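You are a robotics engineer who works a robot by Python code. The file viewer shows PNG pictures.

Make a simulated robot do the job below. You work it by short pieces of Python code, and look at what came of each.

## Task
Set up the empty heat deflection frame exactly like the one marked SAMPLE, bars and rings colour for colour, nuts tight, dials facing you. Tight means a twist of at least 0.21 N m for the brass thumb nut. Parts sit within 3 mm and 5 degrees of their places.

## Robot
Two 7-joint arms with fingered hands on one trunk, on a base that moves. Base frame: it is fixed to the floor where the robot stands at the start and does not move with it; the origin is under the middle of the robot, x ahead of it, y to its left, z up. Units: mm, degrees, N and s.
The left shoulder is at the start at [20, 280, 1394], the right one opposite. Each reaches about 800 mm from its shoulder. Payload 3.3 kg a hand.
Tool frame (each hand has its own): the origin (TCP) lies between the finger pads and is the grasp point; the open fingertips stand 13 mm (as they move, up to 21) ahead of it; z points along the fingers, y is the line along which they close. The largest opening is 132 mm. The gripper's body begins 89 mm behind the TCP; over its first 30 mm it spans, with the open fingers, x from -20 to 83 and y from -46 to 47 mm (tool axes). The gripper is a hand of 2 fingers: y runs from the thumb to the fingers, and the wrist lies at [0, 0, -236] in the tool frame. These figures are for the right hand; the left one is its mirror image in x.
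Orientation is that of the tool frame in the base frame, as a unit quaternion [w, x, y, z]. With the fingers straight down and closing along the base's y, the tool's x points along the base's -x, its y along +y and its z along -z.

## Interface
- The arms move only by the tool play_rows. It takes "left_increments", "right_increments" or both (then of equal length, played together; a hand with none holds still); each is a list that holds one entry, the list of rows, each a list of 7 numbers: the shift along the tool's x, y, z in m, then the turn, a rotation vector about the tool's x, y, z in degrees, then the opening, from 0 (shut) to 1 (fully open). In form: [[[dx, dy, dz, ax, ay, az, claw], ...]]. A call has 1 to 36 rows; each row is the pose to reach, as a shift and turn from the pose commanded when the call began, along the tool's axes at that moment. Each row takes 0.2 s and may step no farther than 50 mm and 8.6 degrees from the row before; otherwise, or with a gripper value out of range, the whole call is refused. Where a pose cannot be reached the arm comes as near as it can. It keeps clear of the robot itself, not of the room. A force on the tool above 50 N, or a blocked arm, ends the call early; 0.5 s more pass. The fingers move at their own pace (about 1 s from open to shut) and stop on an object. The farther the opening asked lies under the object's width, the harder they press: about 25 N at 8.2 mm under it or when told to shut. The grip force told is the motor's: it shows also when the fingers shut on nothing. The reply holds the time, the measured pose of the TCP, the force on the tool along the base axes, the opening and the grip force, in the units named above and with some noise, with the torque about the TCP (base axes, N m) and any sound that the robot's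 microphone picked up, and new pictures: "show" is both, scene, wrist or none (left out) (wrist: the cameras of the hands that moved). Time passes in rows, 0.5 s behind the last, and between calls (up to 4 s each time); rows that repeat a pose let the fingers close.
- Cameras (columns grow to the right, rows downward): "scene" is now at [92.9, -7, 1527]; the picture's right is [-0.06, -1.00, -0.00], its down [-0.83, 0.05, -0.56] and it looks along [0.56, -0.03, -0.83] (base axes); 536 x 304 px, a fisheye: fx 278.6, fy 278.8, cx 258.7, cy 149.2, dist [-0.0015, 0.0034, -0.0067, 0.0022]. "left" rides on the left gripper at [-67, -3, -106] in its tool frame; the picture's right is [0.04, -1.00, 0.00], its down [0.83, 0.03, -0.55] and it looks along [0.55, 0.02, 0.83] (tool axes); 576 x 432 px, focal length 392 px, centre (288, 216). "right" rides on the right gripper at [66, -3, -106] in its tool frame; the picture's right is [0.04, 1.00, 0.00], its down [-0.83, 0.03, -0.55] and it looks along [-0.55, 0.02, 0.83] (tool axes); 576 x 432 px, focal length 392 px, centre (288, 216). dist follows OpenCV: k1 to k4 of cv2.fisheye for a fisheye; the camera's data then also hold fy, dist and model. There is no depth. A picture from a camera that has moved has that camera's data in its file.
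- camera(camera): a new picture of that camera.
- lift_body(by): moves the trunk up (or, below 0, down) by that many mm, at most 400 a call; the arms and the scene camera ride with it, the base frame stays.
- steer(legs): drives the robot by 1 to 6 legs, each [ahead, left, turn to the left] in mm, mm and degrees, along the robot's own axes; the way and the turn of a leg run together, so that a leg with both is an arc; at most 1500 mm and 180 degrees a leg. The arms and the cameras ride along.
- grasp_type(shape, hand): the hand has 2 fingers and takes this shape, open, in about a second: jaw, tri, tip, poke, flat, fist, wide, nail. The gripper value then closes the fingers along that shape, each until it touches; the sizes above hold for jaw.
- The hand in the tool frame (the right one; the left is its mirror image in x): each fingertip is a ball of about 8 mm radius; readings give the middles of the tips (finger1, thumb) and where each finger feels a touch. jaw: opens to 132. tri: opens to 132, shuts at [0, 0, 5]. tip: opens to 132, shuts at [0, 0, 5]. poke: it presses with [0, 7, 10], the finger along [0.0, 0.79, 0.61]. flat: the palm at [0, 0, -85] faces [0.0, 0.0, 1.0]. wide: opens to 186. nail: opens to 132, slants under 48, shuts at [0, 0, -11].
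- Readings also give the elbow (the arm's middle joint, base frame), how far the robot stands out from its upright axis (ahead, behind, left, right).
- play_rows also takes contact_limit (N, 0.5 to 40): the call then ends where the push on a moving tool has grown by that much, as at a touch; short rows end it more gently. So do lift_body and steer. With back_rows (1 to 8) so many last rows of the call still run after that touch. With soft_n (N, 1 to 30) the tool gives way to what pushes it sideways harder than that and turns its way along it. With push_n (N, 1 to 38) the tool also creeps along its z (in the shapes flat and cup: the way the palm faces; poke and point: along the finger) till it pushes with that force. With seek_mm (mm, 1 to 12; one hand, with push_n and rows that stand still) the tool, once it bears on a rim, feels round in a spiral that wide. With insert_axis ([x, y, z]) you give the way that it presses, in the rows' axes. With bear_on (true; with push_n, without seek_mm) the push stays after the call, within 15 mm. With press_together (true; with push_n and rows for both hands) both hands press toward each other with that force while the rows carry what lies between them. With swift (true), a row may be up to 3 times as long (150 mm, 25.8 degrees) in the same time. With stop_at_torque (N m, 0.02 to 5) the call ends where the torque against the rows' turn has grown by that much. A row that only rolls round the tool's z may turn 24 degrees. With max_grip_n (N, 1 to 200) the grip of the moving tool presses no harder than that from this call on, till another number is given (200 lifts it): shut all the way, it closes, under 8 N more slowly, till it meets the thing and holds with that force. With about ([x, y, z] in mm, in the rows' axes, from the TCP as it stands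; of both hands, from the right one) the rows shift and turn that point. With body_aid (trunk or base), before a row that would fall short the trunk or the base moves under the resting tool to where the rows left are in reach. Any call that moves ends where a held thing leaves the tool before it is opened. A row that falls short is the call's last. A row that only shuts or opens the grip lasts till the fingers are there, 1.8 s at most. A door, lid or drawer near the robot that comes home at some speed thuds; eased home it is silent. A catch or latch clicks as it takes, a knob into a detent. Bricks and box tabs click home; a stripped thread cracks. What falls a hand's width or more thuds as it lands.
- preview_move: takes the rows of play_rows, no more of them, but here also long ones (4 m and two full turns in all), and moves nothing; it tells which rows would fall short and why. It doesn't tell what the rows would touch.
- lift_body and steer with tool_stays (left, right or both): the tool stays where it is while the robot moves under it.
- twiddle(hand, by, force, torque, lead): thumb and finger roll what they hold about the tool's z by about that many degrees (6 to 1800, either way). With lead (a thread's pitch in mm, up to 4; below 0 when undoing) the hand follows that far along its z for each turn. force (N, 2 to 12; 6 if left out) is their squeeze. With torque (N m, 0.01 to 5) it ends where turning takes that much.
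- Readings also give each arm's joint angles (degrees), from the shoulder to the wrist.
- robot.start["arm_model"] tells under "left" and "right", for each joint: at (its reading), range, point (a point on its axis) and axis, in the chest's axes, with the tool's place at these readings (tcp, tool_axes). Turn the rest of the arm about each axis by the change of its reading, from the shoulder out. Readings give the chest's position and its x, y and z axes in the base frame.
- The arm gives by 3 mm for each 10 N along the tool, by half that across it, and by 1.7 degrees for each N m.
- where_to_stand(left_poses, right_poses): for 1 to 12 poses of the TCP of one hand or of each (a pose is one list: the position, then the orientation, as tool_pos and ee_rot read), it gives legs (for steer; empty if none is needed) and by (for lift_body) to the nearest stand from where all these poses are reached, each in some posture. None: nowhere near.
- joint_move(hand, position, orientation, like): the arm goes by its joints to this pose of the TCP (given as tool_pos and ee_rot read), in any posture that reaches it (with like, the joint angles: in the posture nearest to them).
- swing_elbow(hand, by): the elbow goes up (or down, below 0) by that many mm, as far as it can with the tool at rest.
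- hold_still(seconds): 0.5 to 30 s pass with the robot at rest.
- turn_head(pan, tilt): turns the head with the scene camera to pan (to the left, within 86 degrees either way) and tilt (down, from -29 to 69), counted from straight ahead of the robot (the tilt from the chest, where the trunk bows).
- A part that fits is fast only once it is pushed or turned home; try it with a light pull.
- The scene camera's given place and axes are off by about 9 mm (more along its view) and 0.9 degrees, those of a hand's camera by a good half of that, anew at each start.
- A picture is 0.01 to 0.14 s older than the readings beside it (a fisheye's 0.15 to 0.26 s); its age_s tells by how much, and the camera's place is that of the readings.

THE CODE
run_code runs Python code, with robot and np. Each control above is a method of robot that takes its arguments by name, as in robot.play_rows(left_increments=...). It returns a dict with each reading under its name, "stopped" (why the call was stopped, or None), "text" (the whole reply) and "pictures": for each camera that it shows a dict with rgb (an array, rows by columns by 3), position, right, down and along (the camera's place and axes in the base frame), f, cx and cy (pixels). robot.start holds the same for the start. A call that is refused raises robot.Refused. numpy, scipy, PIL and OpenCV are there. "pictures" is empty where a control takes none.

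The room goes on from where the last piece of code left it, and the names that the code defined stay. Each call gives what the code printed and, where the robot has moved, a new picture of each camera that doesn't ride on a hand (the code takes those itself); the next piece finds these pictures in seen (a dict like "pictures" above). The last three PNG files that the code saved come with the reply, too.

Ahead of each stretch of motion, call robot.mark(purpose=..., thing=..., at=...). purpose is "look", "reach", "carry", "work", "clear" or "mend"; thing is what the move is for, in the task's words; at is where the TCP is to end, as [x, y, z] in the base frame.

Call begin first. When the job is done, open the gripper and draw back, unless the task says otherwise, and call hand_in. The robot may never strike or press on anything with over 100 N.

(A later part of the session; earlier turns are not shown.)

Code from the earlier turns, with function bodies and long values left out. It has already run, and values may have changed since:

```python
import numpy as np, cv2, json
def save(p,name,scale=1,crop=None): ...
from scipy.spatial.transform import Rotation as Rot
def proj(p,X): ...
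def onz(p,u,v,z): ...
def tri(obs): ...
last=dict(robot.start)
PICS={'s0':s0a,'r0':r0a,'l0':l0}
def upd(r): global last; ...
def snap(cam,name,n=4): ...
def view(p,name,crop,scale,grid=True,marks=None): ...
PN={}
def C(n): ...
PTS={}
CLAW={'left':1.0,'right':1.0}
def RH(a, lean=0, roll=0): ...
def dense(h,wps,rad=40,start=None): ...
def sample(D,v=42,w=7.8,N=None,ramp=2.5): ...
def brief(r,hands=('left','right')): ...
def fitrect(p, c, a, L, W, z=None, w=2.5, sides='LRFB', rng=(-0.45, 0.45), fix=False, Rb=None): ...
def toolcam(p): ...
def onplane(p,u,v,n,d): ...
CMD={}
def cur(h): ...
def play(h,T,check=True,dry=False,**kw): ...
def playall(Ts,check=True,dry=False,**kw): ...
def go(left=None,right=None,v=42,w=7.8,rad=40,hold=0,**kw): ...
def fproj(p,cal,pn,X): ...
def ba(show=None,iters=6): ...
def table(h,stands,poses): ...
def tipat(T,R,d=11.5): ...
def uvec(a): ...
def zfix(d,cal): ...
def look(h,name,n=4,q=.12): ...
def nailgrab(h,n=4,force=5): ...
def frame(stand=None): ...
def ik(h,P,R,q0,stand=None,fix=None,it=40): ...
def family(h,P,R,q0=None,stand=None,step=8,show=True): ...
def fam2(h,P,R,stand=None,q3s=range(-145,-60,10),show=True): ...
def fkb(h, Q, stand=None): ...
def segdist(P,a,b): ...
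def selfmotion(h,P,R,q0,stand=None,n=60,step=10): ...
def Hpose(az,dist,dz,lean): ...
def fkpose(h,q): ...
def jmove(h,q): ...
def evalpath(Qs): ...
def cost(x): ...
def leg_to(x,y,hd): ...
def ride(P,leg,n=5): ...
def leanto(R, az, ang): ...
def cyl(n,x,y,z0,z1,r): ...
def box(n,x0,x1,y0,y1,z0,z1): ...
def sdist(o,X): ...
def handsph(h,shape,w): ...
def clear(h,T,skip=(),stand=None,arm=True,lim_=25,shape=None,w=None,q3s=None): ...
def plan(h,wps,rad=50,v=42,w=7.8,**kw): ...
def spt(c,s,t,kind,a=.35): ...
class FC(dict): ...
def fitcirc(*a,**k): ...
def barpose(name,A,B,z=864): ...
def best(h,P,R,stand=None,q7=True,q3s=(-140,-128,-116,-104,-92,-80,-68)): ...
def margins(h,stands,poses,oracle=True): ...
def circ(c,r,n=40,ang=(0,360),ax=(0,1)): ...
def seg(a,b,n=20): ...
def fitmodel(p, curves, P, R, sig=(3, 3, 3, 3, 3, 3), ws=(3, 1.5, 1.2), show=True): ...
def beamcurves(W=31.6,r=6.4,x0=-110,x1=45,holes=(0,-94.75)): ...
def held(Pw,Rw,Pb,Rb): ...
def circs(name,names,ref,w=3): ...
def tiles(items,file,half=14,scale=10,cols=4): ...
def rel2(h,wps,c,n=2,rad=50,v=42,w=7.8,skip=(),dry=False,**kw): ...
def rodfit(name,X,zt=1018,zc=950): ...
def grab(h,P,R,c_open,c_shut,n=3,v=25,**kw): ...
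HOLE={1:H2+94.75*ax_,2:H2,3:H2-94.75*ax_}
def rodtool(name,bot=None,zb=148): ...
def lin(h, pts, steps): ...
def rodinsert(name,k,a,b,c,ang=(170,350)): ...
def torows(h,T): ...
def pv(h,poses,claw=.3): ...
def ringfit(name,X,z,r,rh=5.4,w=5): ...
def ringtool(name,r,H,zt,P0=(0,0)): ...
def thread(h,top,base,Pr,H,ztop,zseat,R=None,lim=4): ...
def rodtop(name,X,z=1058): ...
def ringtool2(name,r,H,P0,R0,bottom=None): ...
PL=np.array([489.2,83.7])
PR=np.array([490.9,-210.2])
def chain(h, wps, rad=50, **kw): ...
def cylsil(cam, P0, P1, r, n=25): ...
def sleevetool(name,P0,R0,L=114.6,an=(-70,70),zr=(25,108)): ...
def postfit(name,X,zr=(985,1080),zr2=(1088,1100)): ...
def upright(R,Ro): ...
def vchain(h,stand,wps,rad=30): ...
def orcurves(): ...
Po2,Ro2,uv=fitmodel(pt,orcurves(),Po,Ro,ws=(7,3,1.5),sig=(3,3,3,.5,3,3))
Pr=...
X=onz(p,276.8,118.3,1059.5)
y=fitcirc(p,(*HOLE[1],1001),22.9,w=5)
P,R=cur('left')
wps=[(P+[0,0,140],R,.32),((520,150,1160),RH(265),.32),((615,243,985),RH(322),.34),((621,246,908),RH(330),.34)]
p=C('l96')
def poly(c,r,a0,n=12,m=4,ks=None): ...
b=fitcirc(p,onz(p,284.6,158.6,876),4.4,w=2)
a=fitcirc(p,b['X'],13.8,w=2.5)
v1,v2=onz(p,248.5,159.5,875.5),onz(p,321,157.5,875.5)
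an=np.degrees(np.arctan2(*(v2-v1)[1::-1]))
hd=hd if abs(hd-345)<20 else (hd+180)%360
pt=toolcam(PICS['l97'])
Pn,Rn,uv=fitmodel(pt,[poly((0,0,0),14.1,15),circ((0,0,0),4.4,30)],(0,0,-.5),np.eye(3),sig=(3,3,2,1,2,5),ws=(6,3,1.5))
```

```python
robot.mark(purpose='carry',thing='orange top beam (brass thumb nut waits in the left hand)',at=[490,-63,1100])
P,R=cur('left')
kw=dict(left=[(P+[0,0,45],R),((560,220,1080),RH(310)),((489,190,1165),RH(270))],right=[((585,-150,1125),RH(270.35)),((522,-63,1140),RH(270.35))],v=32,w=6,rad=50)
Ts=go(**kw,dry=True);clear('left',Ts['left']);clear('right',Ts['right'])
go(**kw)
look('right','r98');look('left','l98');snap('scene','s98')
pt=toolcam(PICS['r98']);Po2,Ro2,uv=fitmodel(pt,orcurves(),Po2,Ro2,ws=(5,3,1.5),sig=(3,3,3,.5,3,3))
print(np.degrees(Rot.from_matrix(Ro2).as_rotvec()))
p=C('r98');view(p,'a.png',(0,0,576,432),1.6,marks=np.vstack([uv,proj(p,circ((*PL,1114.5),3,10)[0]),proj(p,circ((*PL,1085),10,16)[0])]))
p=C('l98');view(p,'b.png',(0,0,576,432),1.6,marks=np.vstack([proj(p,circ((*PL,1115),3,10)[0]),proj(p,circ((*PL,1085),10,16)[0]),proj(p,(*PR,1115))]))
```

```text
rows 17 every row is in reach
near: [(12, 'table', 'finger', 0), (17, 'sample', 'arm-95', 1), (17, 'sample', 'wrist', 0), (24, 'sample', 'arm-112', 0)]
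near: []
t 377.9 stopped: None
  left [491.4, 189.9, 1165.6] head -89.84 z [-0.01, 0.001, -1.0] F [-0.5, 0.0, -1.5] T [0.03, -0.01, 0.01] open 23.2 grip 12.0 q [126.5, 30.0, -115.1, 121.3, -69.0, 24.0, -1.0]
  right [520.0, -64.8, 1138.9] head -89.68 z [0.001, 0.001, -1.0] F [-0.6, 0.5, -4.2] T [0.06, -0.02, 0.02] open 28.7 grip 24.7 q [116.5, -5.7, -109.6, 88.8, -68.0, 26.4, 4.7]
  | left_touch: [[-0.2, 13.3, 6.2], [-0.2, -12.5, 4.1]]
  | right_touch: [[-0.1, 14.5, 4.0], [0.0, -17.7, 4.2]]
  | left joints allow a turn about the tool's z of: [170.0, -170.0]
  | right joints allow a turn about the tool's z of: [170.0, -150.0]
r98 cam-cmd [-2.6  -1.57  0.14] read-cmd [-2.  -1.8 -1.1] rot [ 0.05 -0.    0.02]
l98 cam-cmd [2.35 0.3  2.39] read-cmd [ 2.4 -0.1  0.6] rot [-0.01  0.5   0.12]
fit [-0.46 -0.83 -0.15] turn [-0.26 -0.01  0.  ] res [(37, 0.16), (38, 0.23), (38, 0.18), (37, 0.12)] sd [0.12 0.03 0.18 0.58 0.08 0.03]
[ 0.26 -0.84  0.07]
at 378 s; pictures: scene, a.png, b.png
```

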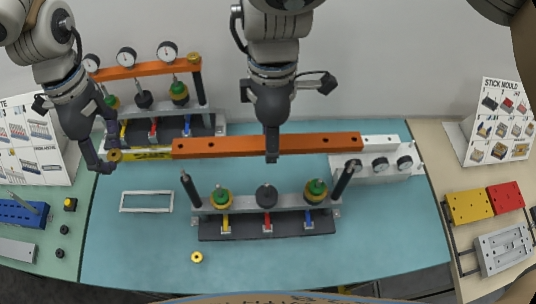

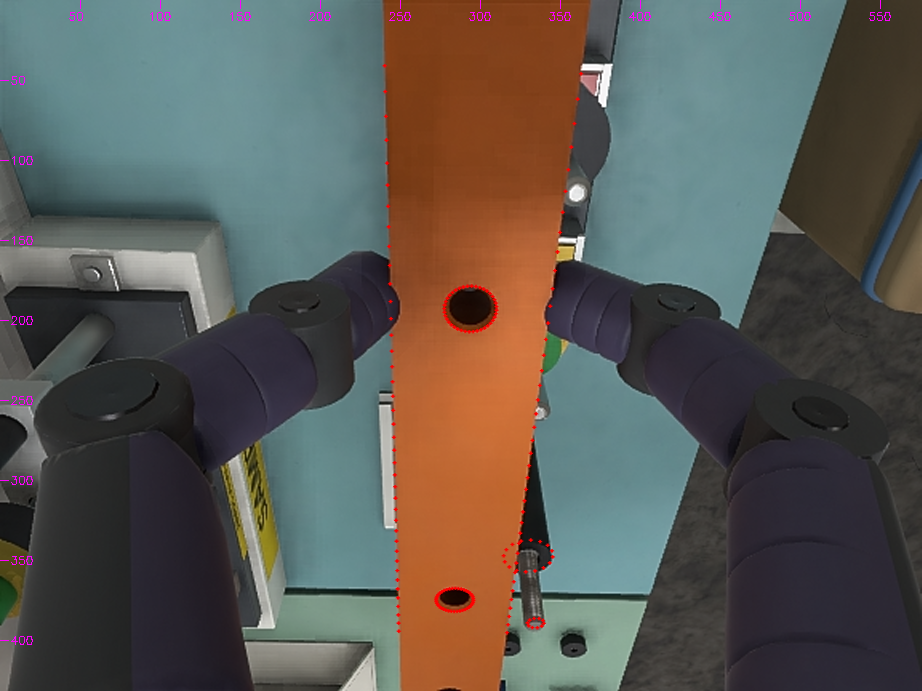

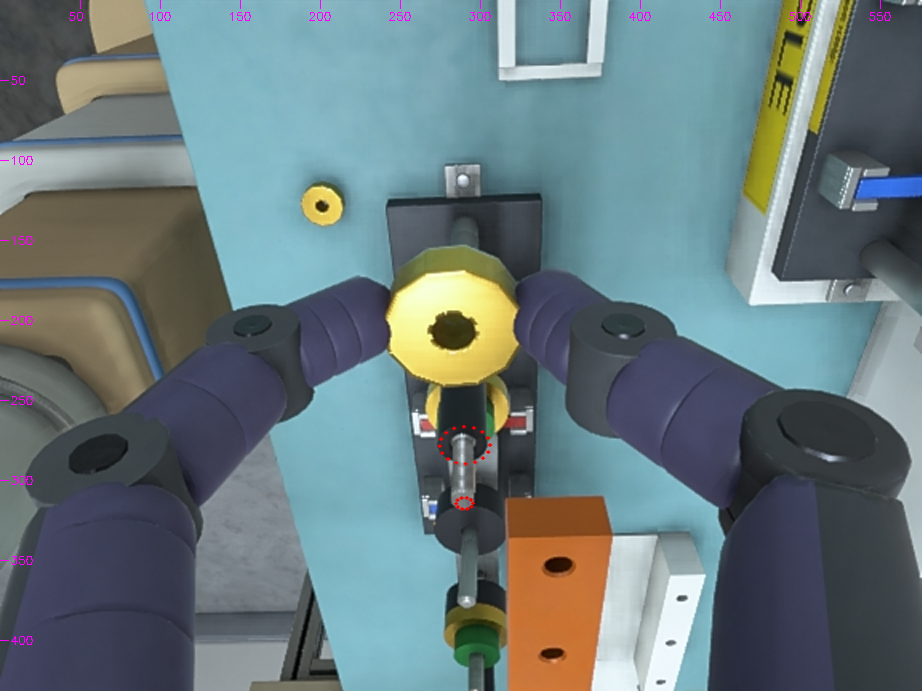

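```python
pr,pl,ps=C('r98'),C('l98'),C('s98')
P,R=cur('right');Pw,Rw=P+R@Po2,R@Ro2
print('beam (right cam)',Pw,np.degrees(Rot.from_matrix(RH(270.35).T@Rw).as_rotvec()),'hole1',Pw+Rw@[-147,0,0])
o=fitcirc(pr,(*PL,1114.5),3,w=2.5);print('post (right cam)',o['X'],o['r'])
ol=fitcirc(pl,onz(pl,289.5,312.5,1115),3,w=2);print('post (left cam)',ol['X'],ol['r'])
cs=[seg((-160,s*16.1,0),(-75,s*16.1,0),30) for s in(1,-1)]+[circ((h,0,0),5.3) for h in (-147,-94.75)]+[seg((-162,-13,0),(-162,13,0),15),seg((-162,-13,15),(-162,13,15),15)]
Pl,Rl,uv=fitmodel(pl,cs,Pw,Rw,sig=(3,3,3,.3,.3,1),ws=(7,3,1.5));print('hole1 (left cam)',Pl+Rl@[-147,0,0],np.degrees(Rot.from_matrix(RH(270.35).T@Rl).as_rotvec()))
print('plate (left cam)',fitrect(pl,[490,-63,874],90.35,328,103,sides='LR',rng=(-.3,.48),w=3))
print('plate (scene)',fitrect(ps,[490,-63,874],90.35,328,103,sides='LFB',w=2))
view(pl,'a.png',(240,230,420,432),5,marks=np.vstack([uv,ol['E']]))
view(pr,'b.png',(310,330,360,400),12,marks=o['E'])
Hs=[Pw+Rw@[s,0,0] for s in(-147,147)];Q=[(*PL,1114.5),(*PR,1114.5)]
tiles([(ps,proj(ps,X),proj(ps,Hs+Q)) for X in Hs+Q],'c.png')
```

```text
beam (right cam) [ 521.42  -63.47 1140.05] [ 0.26 -0.89  0.05] hole1 [ 520.64   83.51 1142.33]
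post (right cam) [ 489.38   86.05 1114.5 ] 3.026027538638584
post (left cam) [ 488.53   85.08 1115.  ] 4.127085210367719
fit [ 520.93  -58.96 1138.26] turn [ 0.03 -1.83 -0.62] res [(30, 0.27), (30, 0.11), (21, 0.42), (15, 0.27), (15, 0.1), (14, 0.12)] sd [0.21 0.5  0.3  0.25 0.16 0.11]
hole1 (left cam) [ 518.55   87.86 1145.22] [ 0.29 -2.72 -0.57]
plate (left cam) (array([489.  , -63.  ,  90.29, 328.  , 104.15]), 0.19, {'L': 32, 'R': 26})
plate (scene) (array([486.47, -62.87,  90.4 , 329.76, 103.  ]), 0.23, {'L': 40, 'F': 8, 'B': 8})
at 378 s; pictures: b.png, t.png, c.png
```

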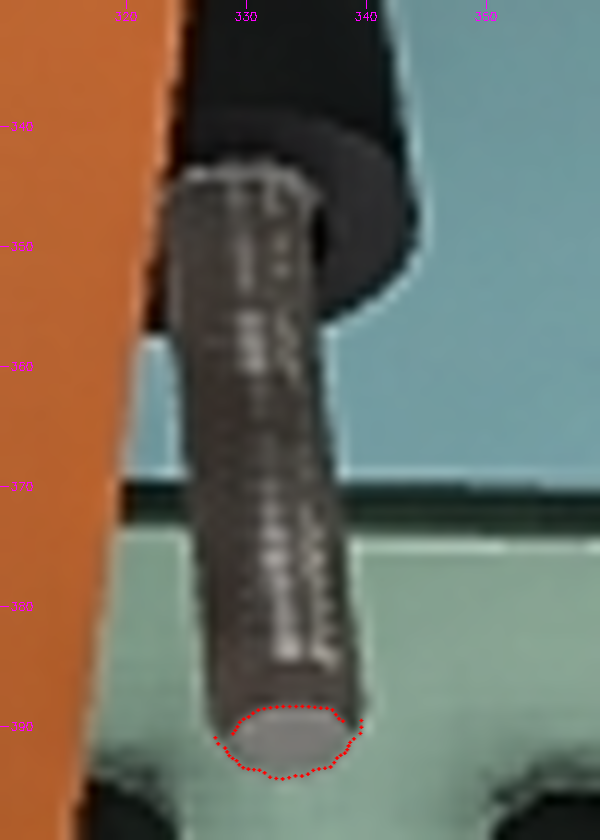

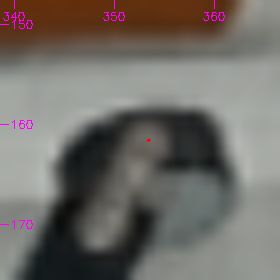

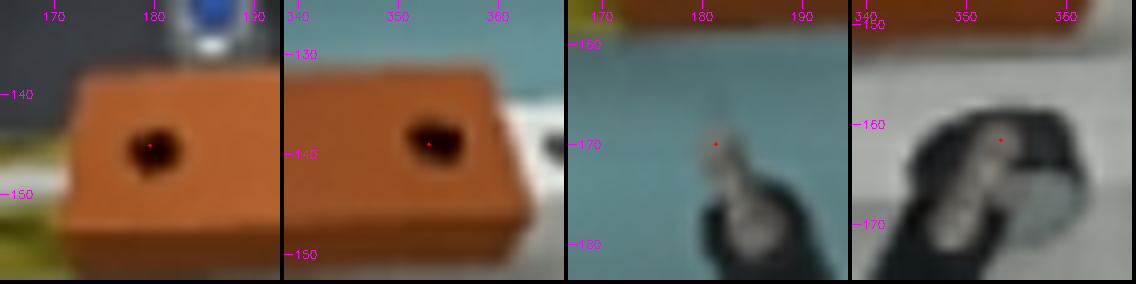

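```python
view(pr,'b.png',(345,25,395,175),6.5,marks=proj(pr,[PTS['F2wr'],PTS['F2wl'],PTS['F1wr'],PTS['F2wr']+[-17,0,0],PTS['F1er'],(*HOLE[2],1058)]))
view(pl,'a.png',(260,250,400,432),5.5,marks=np.vstack([uv,ol['E']]))
print(tri([(pr,*o['uv']),(pl,*ol['uv'])]))
h2r=fitcirc(pr,Pw+Rw@[-94.75,0,0],5.3,w=2);h2l=fitcirc(pl,onz(pl,345,409,1141),5.3,w=2);h1l=fitcirc(pl,onz(pl,348.7,353.5,1141),5.3,w=2)
print(h2r['X'],h2l['X'],h1l['X'],h2l['r'],h1l['r'],tri([(pr,*h2r['uv']),(pl,*h2l['uv'])]))
print(pr['position'],pl['position'])
```

```text
(array([ 489.03,   85.25, 1115.05]), [0.5, 0.5])
[ 520.91   31.29 1141.52] [ 519.88   31.38 1141.  ] [ 519.72   83.02 1141.  ] 3.9997393362716616 4.33037929734013 (array([ 520.37,   31.69, 1141.19]), [0.5, 0.5])
[ 526.68 -127.61 1249.94] [ 496.23  256.42 1269.87]
at 378 s; pictures: b.png, a.png
```

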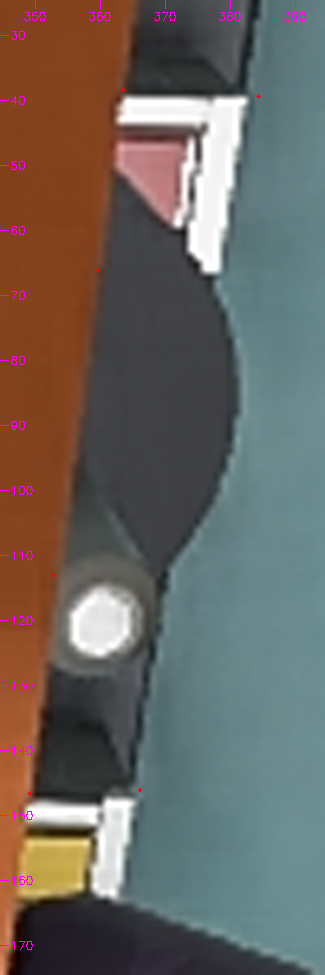

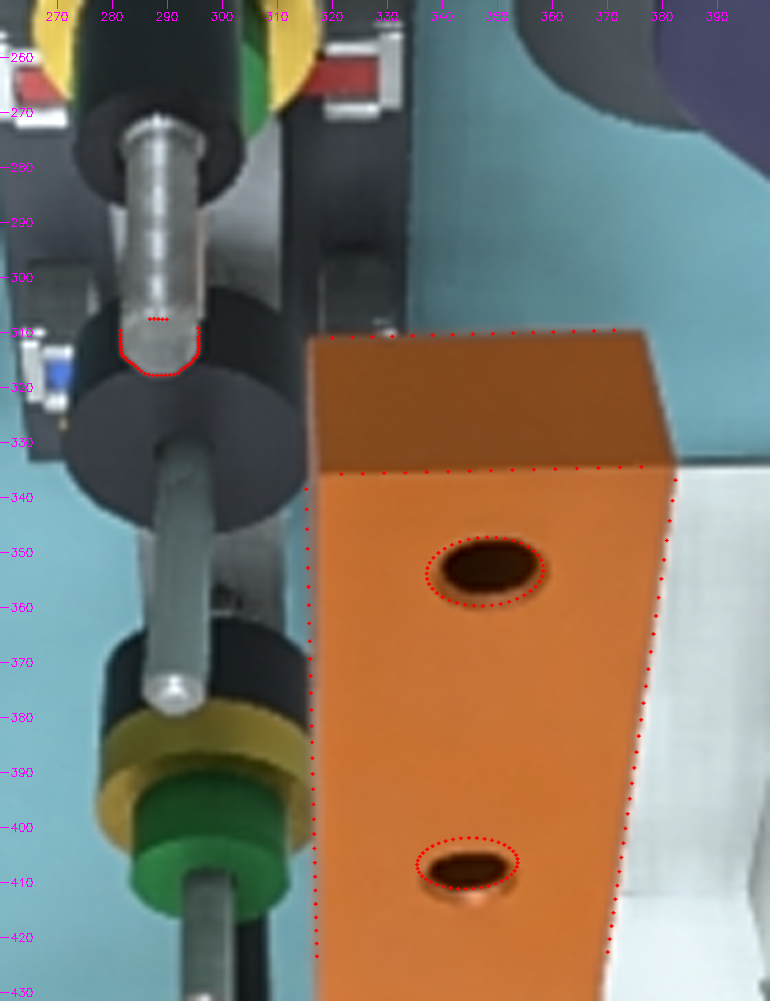

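```python
P,R=cur('right');Rn=R@Rot.from_euler('y',.3,degrees=True).as_matrix()
go(right=[(P+[-31.2,1.2,-1],Rn),(P+[-31.2,1.2,-5.5],Rn)],v=12,rad=4)
look('right','r99');snap('left','l99');PN['l99']=PN['l98'].copy();snap('scene','s99')
pl=C('l99');P,R=cur('right');print(P,pl['position'])
h1l=fitcirc(pl,(*ol['X'][:2],P[2]+1),4.4,w=4);print(h1l['X'],h1l['r'])
view(pl,'a.png',(230,250,350,410),6,marks=np.vstack([proj(pl,[(*ol['X'][:2],z) for z in(1085,1100,1115,1120,1136)]),h1l['E']]))
```

```text
t 379.4 stopped: None
  right [488.9, -62.8, 1132.8] head -89.68 z [0.003, -0.008, -1.0] F [-0.4, -0.4, -4.1] T [-0.04, 0.05, -0.04] open 28.7 grip 25.1 q [115.8, -5.2, -106.5, 96.6, -68.8, 23.1, 11.8]
  | left_touch: [[0.6, 13.2, 4.4], [-0.1, -12.9, 4.0]]
  | right_touch: [[-0.6, 15.4, 3.9], [0.2, -16.9, 3.6]]
  | right joints allow a turn about the tool's z of: [160.0, -180.0]
r99 cam-cmd [-0.52 -1.19 -2.13] read-cmd [-0.49 -0.07 -1.6 ] rot [-0.27 -0.08 -0.01]
[ 489.15  -63.17 1133.45] [ 496.23  256.42 1269.77]
[ 488.56   85.98 1134.45] 4.328420614714601
at 379 s; pictures: scene, a.png
```

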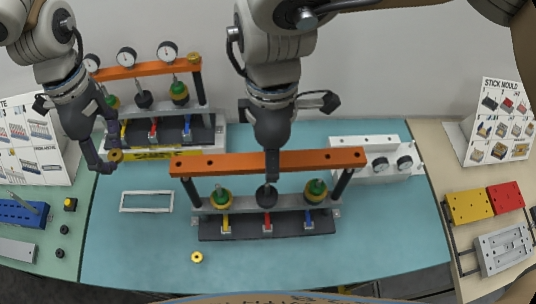

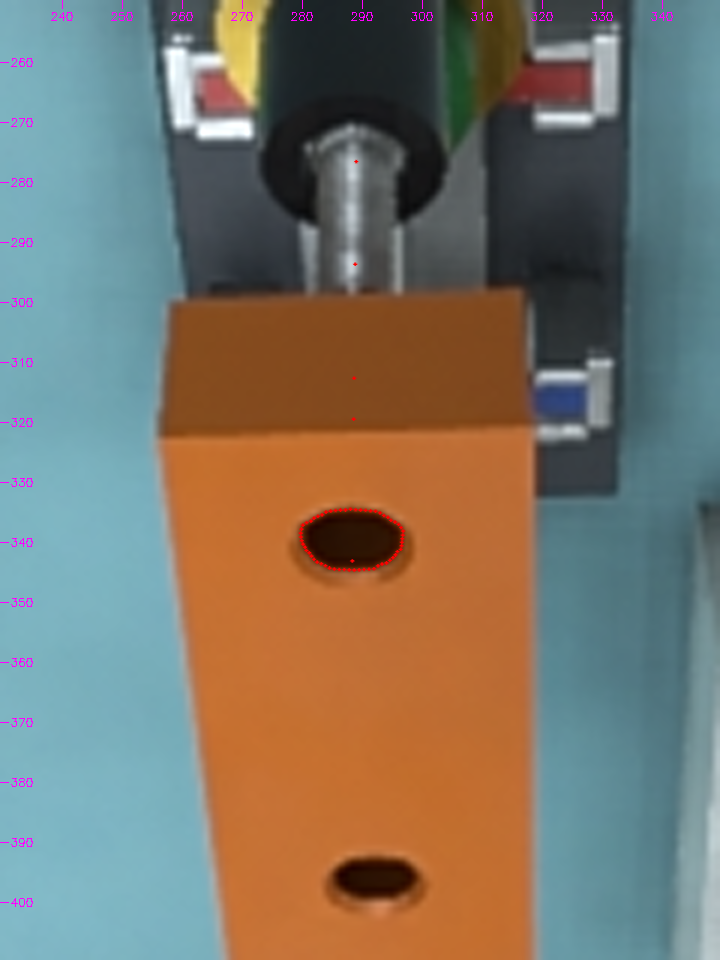

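```python
r=play('right',lin('right',[(P+[0,.2,-14],None),(P+[0,.2,-28],None),(P+[0,.2,-40],None)],[2.5,5,2]),contact_limit=6)
look('right','r100');snap('left','l100');PN['l100']=PN['l98'].copy();snap('scene','s100')
pt=toolcam(PICS['r100']);Po3,Ro3,uv=fitmodel(pt,orcurves(),Po2,Ro2,ws=(5,3,1.5),sig=(3,3,3,.5,3,3));P,R=cur('right');print(P+R@Po3,(R@Ro3)[:,0])
view(C('l100'),'a.png',(220,230,360,410),5)
view(C('s100'),'b.png',(160,130,380,250),4.5)
```

```text
t 382.9 stopped: stopped in row 15 (right hand): the force on the tool changed by as much as was asked; the commanded pose now lies on the row's line, as far along as the tool got
  right [488.2, -62.5, 1099.4] head -89.68 z [0.003, -0.008, -1.0] F [0.2, -1.3, -2.8] T [0.0, -0.01, 0.01] open 29.1 grip 25.1 q [111.4, -6.3, -109.0, 96.1, -67.1, 18.6, 12.0]
  | left_touch: [[-0.2, 13.5, 4.6], [-0.1, -13.9, 4.1]]
  | right_touch: [[0.1, 15.5, 3.8], [0.4, -17.1, 4.4]]
  | right joints allow a turn about the tool's z of: [160.0, -150.0]
  | stopped in row 15 (right hand): the force on the tool changed by as much as was asked; the commanded pose now lies on the row's line, as far along as the tool got
r100 cam-read [ 1.89 -0.38 -0.04]
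fit [-0.38 -0.98 -0.2 ] turn [-0.01 -0.2   0.01] res [(39, 0.2), (39, 0.17), (40, 0.14), (38, 0.12)] sd [0.11 0.03 0.17 0.43 0.08 0.03]
[ 490.59  -62.4  1099.57] [ 0.   -1.   -0.01]
at 383 s; pictures: scene, a.png, b.png
```

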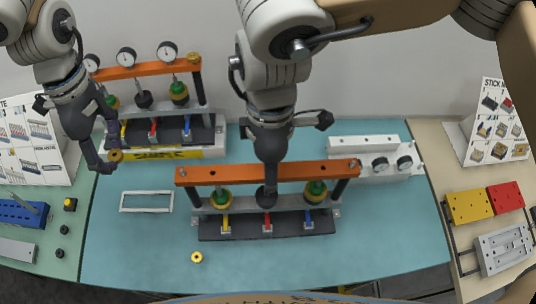

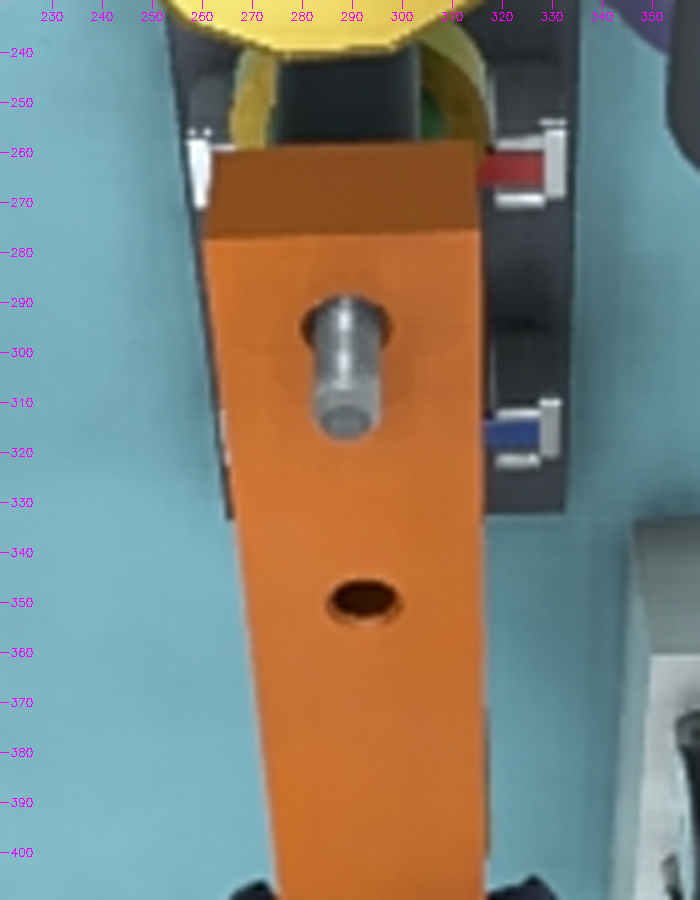

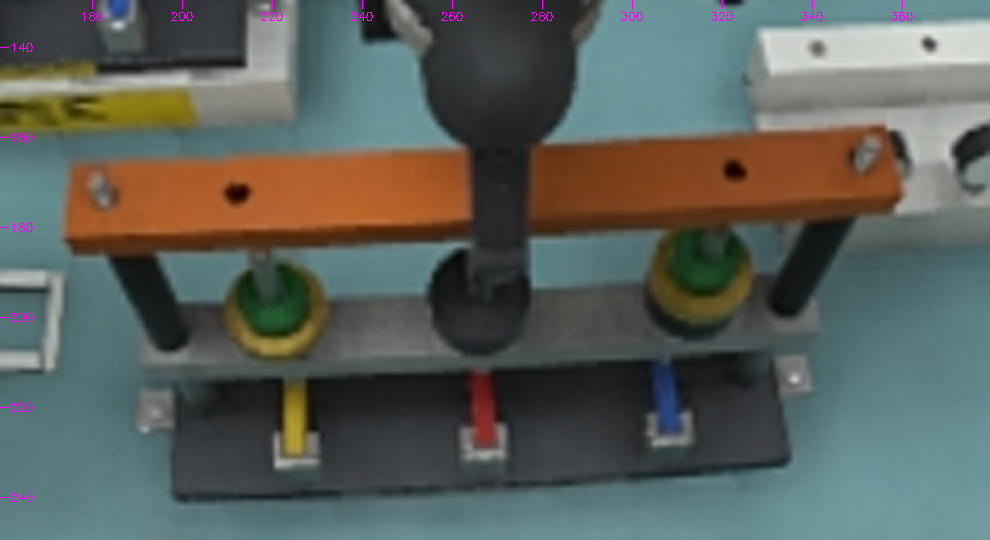

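```python
box('orangeTop',474,506,-226,100,1085,1100)
robot.mark(purpose='carry',thing='brass thumb nut for the left post (right hand clears the top beam)',at=[489,85,1128])
P,R=cur('right');Pl,Rl=cur('left')
Dr=None
c0=CLAW['right'];CLAW['right']=.36
Ds={'right':dense('right',[(P+[0,0,45],R,.36),((490,-125,1178),RH(270),.34)],25),'left':dense('left',[((488.6,84,1171),RH(270))],25)}
CLAW['right']=c0
N=max(sample(D,v=26) for D in Ds.values());Ts={h:sample(D,v=26,N=N) for h,D in Ds.items()}
Ts={h:(np.vstack([[cur(h)[0]]*2,T[0]]),np.concatenate([[cur(h)[1]]*2,T[1]]),np.r_[[T[2][0]]*2,T[2]]) for h,T in Ts.items()}
playall(Ts)
look('left','l101');look('right','r101');p=C('l101');pt=toolcam(PICS['l101'])
Pn,Rn,uv=fitmodel(pt,[poly((0,0,0),14.1,15),circ((0,0,0),4.4,30),poly((0,0,10),14.1,15,ks=[4,5,6])],Pn,Rn,sig=(3,3,1,1,2,5),ws=(4,2,1.5))
o=fitcirc(p,(488.5,85,1115),3,w=4);print(o['X'],o['r'],o['rms'])
view(p,'a.png',(220,80,350,260),5,marks=np.vstack([uv,o['E']]))
view(C('r101'),'b.png',(0,0,576,432),1.5)
```

```text
t 386.4 stopped: None
  right [489.2, -125.5, 1178.1] head -90.00 z [-0.003, 0.003, -1.0] F [0.2, 1.1, -0.7] T [-0.03, -0.02, -0.01] open 44.5 grip 0.1 q [123.7, 7.6, -107.0, 107.8, -67.7, 27.9, 10.8]
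  left [487.1, 83.9, 1170.2] head -89.84 z [-0.004, 0.001, -1.0] F [0.0, -0.2, -0.1] T [-0.02, 0.03, 0.03] open 23.2 grip 11.9 q [123.1, 11.4, -107.9, 111.7, -67.7, 26.0, 10.6]
  | left_touch: [[0.1, 12.8, 5.3], [0.2, -12.8, 4.0]]
  | left joints allow a turn about the tool's z of: [190.0, -160.0]
  | right joints allow a turn about the tool's z of: [160.0, -190.0]
l101 cam-cmd [-1.94  0.4  -0.76] read-cmd [-1.5 -0.1 -0.8] rot [0.06 0.13 0.05]
r101 cam-cmd [-0.2  -1.25 -0.04] read-cmd [-0.8 -0.5  0.1] rot [ 0.14  0.14 -0.09]
fit [2.57 0.31 3.62] turn [-0.51 -1.49  4.09] res [(38, 0.19), (20, 0.29), (5, 0.96)] sd [0.43 0.07 0.7  0.76 0.69 1.43]
[ 488.13   85.22 1115.  ] 3.0647452970915596 0.0648429987728265
at 386 s; pictures: scene, a.png, b.png
```

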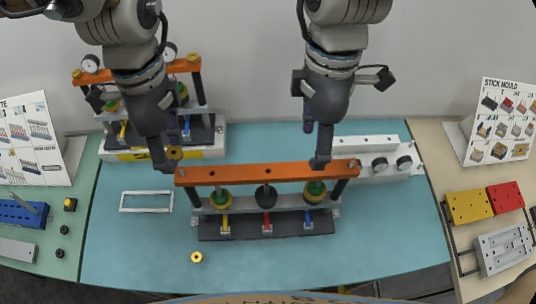

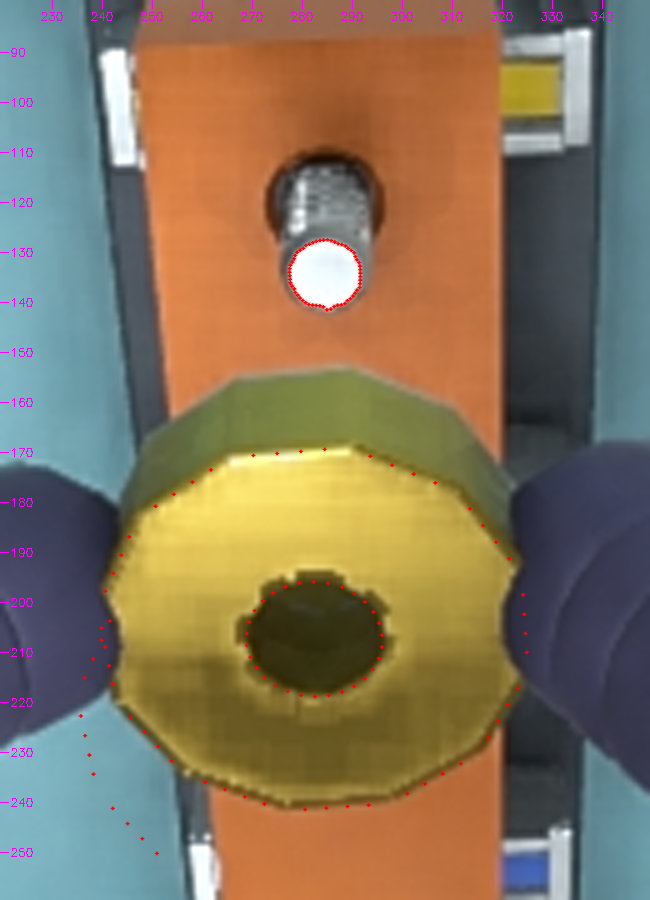

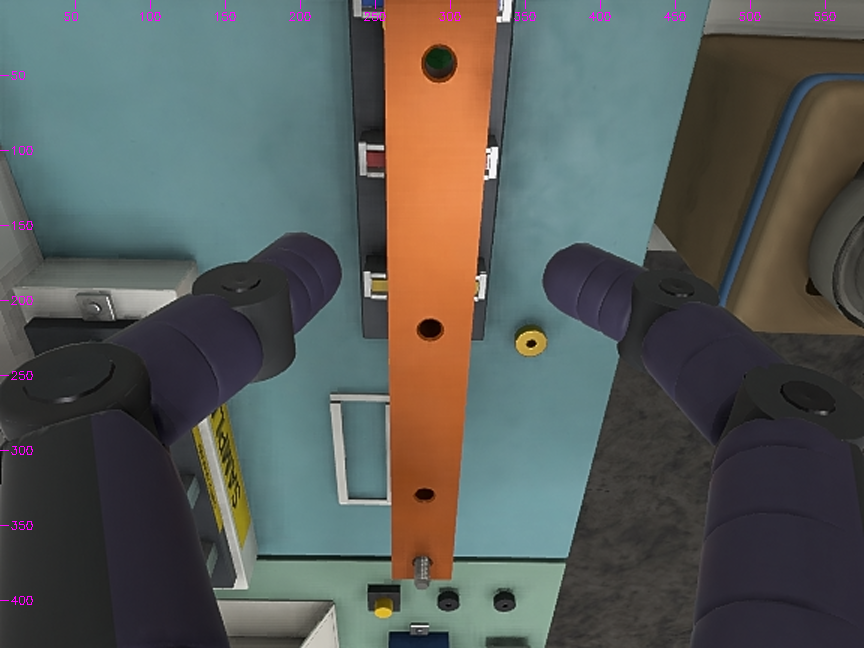

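```python
P,R=cur('left');A=np.array([488.3,85.6])
go(left=[((*A,1150),RH(270)),((*A,1137),RH(270))],v=20,rad=5)
r=play('left',lin('left',[((*A,1119),None)],[1.5]),contact_limit=2.5)
look('left','l102');snap('right','r102');PN['r102']=PN['r101'].copy()
view(C('l102'),'a.png',(200,110,370,270),5)
view(C('r102'),'b.png',(220,340,350,432),7)
```

```text
t 387.5 stopped: None
  left [487.7, 86.8, 1136.2] head -89.84 z [-0.004, 0.001, -1.0] F [0.6, 0.2, -0.3] T [0.0, -0.03, 0.0] open 23.2 grip 12.1 q [118.5, 11.1, -110.1, 112.6, -66.2, 20.3, 11.1]
  | left_touch: [[0.2, 12.9, 5.0], [-0.1, -13.0, 4.0]]
  | left joints allow a turn about the tool's z of: [190.0, -160.0]
t 390.3 stopped: stopped in row 12 (left hand): the force on the tool changed by as much as was asked; the commanded pose now lies on the row's line, as far along as the tool got
  left [488.1, 85.1, 1120.3] head -89.84 z [-0.004, 0.001, -1.0] F [1.6, -1.0, -2.5] T [-0.03, 0.05, -0.01] open 22.8 grip 11.9 q [116.4, 10.6, -111.0, 112.6, -65.6, 17.9, 11.4]
  | left_touch: [[-0.5, 13.4, 5.2], [-0.2, -12.9, 4.4]]
  | left joints allow a turn about the tool's z of: [190.0, -160.0]
  | stopped in row 12 (left hand): the force on the tool changed by as much as was asked; the commanded pose now lies on the row's line, as far along as the tool got
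l102 cam-read [-0.27  1.19  1.28]
at 390 s; pictures: scene, a.png, b.png
```

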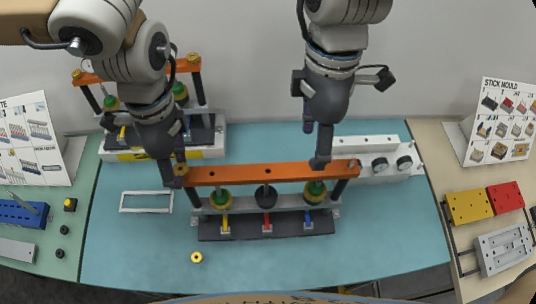

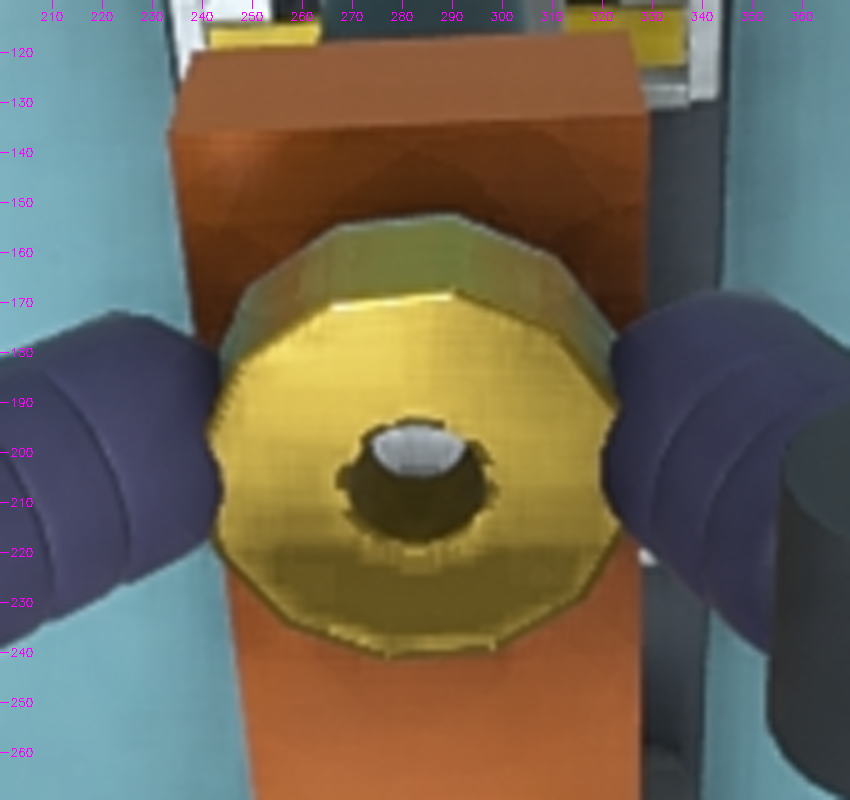

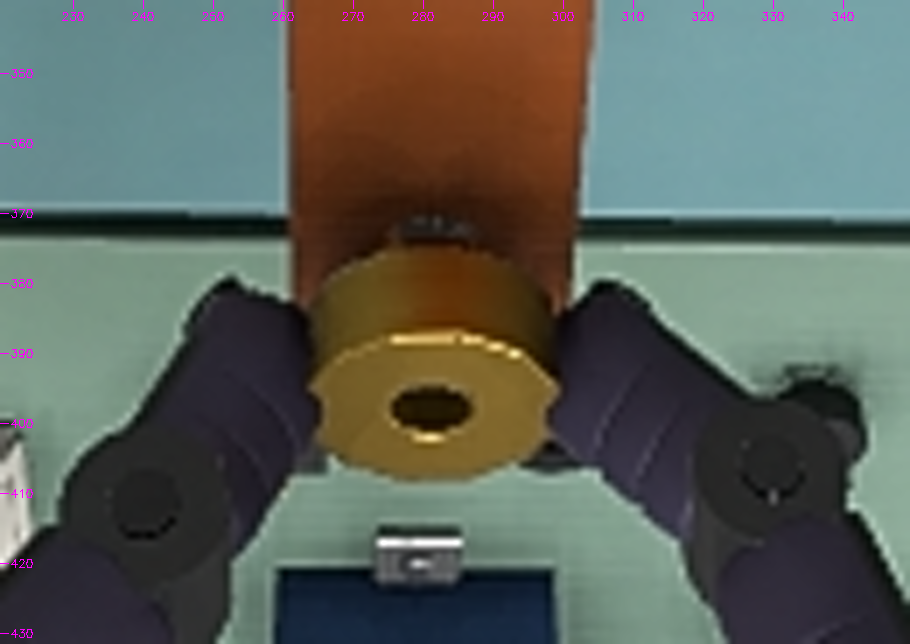

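```python
robot.mark(purpose='work',thing='brass thumb nut on the left post',at=[488,85,1116])
def nutz(name,ref,uv0,X):
    snap('right',name);PN[name]=PN[ref].copy();p=C(name);o=fitcirc(p,onz(p,*uv0,1120),4.4,w=4)
    Q=onplane(p,*o['uv'],(0,1,0),X[1]);print(name,'nut top z',Q,o['uv']);return o['uv']
u0=nutz('r102','r101',(281.3,398),(489,85.3))
r=upd(robot.twiddle(hand='left',by=720,force=6,torque=0.28,lead=1.25));CMD.pop('left',None);brief(r,('left',))
u1=nutz('r103','r101',u0-[0,2.5],(489,85.3));look('left','l103')
view(C('l103'),'a.png',(200,110,370,270),5)
view(C('r103'),'b.png',(220,340,350,432),7)
```

```text
r102 nut top z [ 489.48   85.3  1120.59] [281.16 398.  ]
t 437.7 stopped: None
  left [487.8, 83.7, 1118.1] head -90.32 z [0.004, -0.001, -1.0] F [0.6, 0.0, 0.3] T [-0.04, -0.02, -0.02] open 29.5 grip 0.0 q [103.1, 12.9, -94.1, 110.7, -84.4, 10.9, 7.8]
  | left_mean force: [0.44, -0.18, -0.35]
  | right_mean force: [0.07, -0.09, -0.05]
  | fingers rolled: 720.0
  | strokes: 6
r103 nut top z [ 489.43   85.3  1118.16] [281.   394.72]
l103 cam-read [-1.27  0.75  1.15]
at 438 s; pictures: scene, a.png, b.png
```

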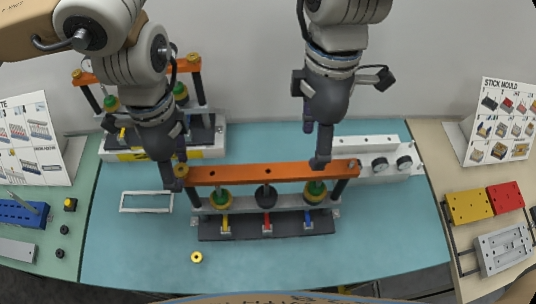

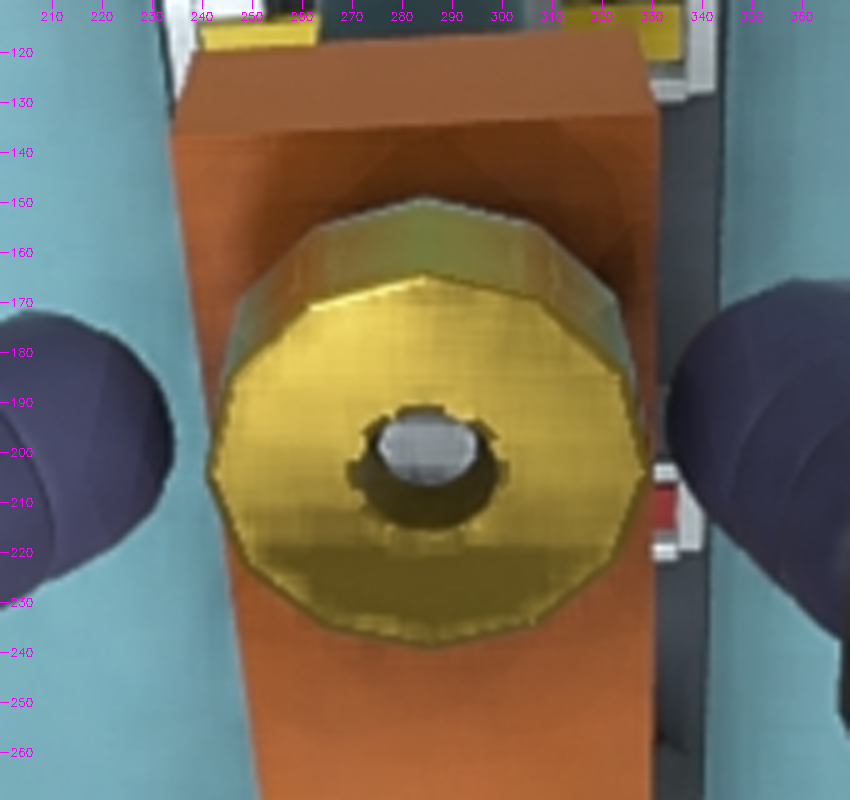

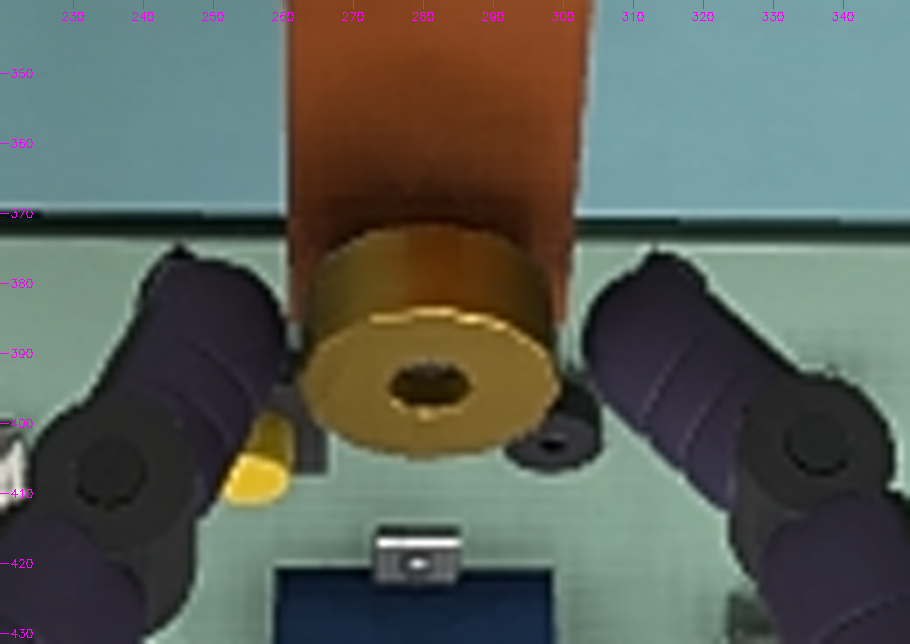

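```python
print(last['left_elbow'])
r=upd(robot.twiddle(hand='left',by=1440,force=6,torque=0.28,lead=1.25));CMD.pop('left',None);brief(r,('left',))
u2=nutz('r104','r101',u1-[0,3],(489,85.3));look('left','l104')
view(C('l104'),'a.png',(200,110,370,270),5)
view(C('r104'),'b.png',(220,340,350,432),7)
```

```text
[461.1, 286.7, 1442.3]
t 501.7 stopped: None
  left [485.6, 84.2, 1113.9] head -145.82 z [-0.025, -0.022, -0.999] F [0.3, -0.4, -0.7] T [0.01, 0.02, 0.01] open 30.2 grip 0.0 q [102.2, 14.1, -94.0, 109.7, -83.6, 11.7, -49.7]
  | left_mean force: [0.27, 0.42, -0.03]
  | right_mean force: [-0.11, -0.24, 0.09]
  | fingers rolled: 834.0
  | strokes: 8
r104 nut top z [ 489.5    85.3  1114.96] [280.79 390.76]
l104 cam-read [ 1.76 -0.2   2.18]
at 502 s; pictures: scene, a.png, b.png
```

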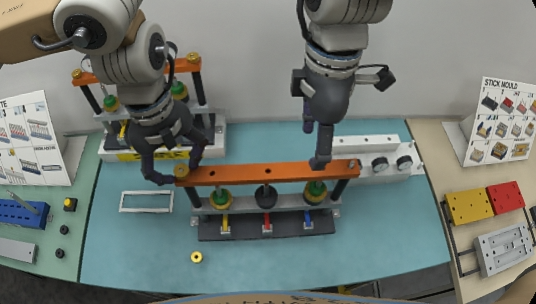

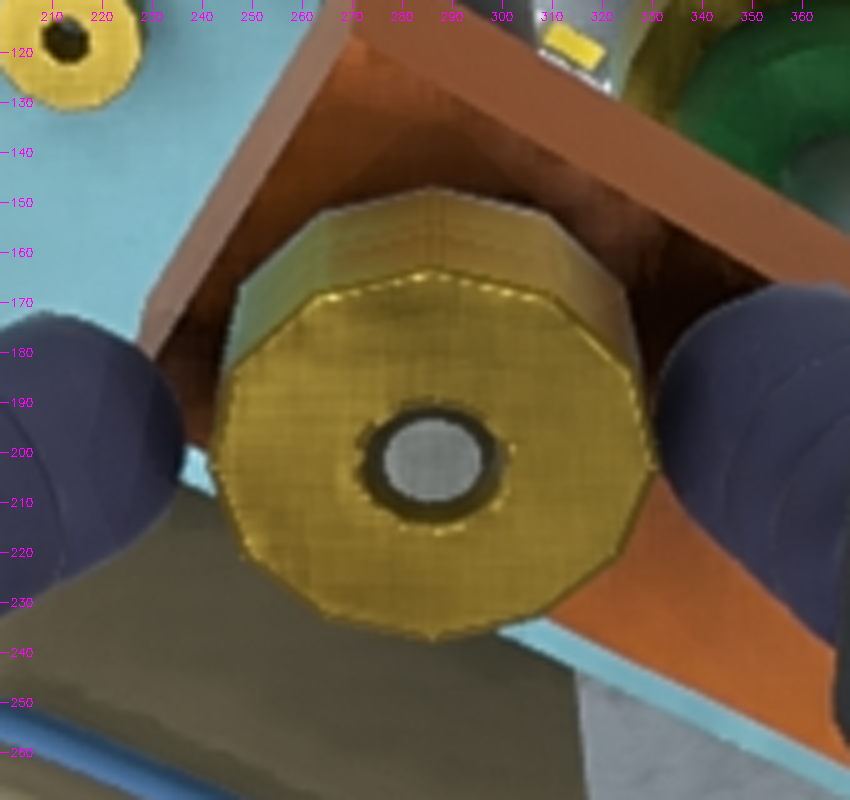

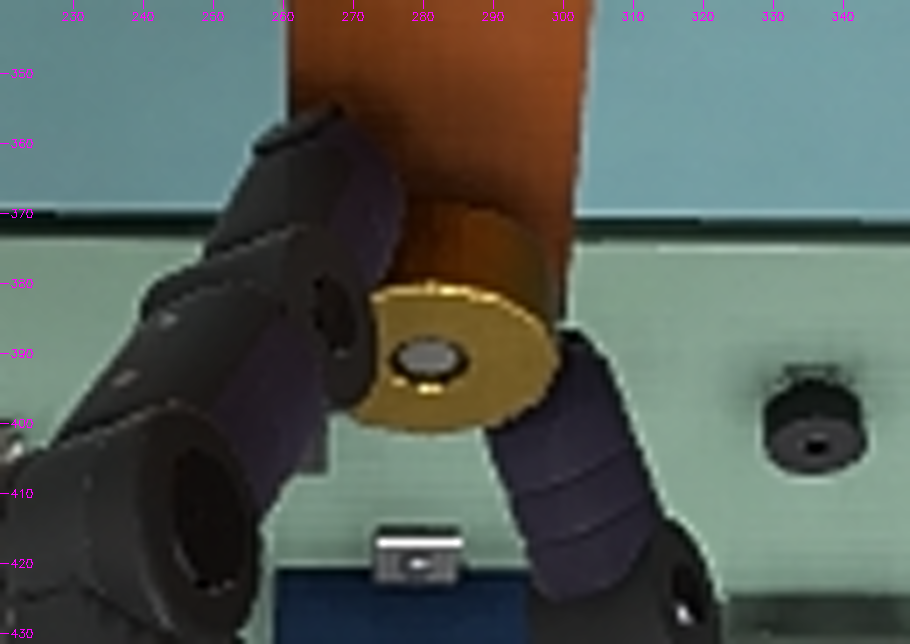

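```python
print(r['text']); print({k:v for k,v in r.items() if k not in('text','pictures') and not k.startswith(('left_','right_'))})
```

```text
time: 501.7
left_tool_pos: [485.6, 84.2, 1113.9]
left_ee_rot: [-0.015, -0.294, 0.956, -0.007]
left_contact_force: [0.3, -0.4, -0.7]
left_mean force: [0.27, 0.42, -0.03]
left_torque: [0.01, 0.02, 0.01]
left_opening: 30.2
left_finger_force: 0.0
left_shape: tip
left_fingertips: [[-0.2, 22.8, 5.4], [-0.6, -24.8, 5.0]]
left_joint angles: [102.2, 14.1, -94.0, 109.7, -83.6, 11.7, -49.7]
left_elbow: [464.1, 292.1, 1435.8]
right_tool_pos: [489.1, -125.4, 1178.1]
right_ee_rot: [0.0, -0.707, 0.707, 0.002]
right_contact_force: [-0.2, -0.2, 0.3]
right_mean force: [-0.11, -0.24, 0.09]
right_torque: [0.01, 0.0, 0.02]
right_opening: 44.5
right_finger_force: 0.0
right_shape: jaw
right_fingertips: [[0.1, 30.3, 5.0], [-0.3, -31.0, 5.2]]
right_joint angles: [123.8, 7.6, -106.9, 107.9, -67.7, 28.0, 10.8]
right_elbow: [425.6, -321.2, 1532.3]
trunk travel left (down, up): [-657.0, 104.0]
robot x, y, heading: [158.2, -31.0, 0.1]
stands out: [414.0, 301.0, 376.0, 354.0]
chest position: [164.8, -30.8, 1375.1]
chest axes: [[1.0, -0.0035, -0.0055], [0.0035, 1.0, -0.0002], [0.0055, 0.0001, 1.0]]
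head pan, tilt: [-3.4, 55.7]
fingers rolled: 834.0
strokes: 8
{'stopped': None, 'time': 501.7, 'trunk travel left (down, up)': [-657.0, 104.0], 'robot x, y, heading': [158.2, -31.0, 0.1], 'stands out': [414.0, 301.0, 376.0, 354.0], 'chest position': [164.8, -30.8, 1375.1], 'chest axes': [[1.0, -0.0035, -0.0055], [0.0035, 1.0, -0.0002], [0.0055, 0.0001, 1.0]], 'head pan, tilt': [-3.4, 55.7], 'fingers rolled': 834.0, 'strokes': 8}
at 502 s; pictures: none, as the robot has not moved
```

```python
pt=toolcam(PICS['l104'])
Pn,Rn,uv=fitmodel(pt,[poly((0,0,0),13.9,0),circ((0,0,0),4.4,30),circ((0,0,0),3.05,30)],(-1,1,0),np.eye(3),sig=(3,3,1,2,2,5),ws=(3,2,1.5))
P,R=cur('left');N_=P+R@Pn;print(N_,np.degrees(np.arctan2((R@Rn)[1,0],(R@Rn)[0,0])),R[:,2])
view(pt,'a.png',(200,110,370,270),5,marks=uv)
print(robot.preview_move(left_increments=[[[0,0,0,0,0,-8*k,.26] for k in range(1,7)]])['text'])
```

```text
fit [-5.83 -0.1  -7.68] turn [-3.33 -8.16 -0.58] res [(27, 0.51), (22, 0.68), (18, 0.46)] sd [0.38 0.05 0.61 1.1  0.98 2.13]
[ 491.97   87.42 1123.02] -145.40284588886357 [-0.02 -0.02 -1.  ]
every row is in reach
left fingertips at the last pose, as now bent (base frame): [[464.0, 88.0, 1111.0], [511.0, 81.0, 1110.0]]
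at 502 s; pictures: scene, a.png
```

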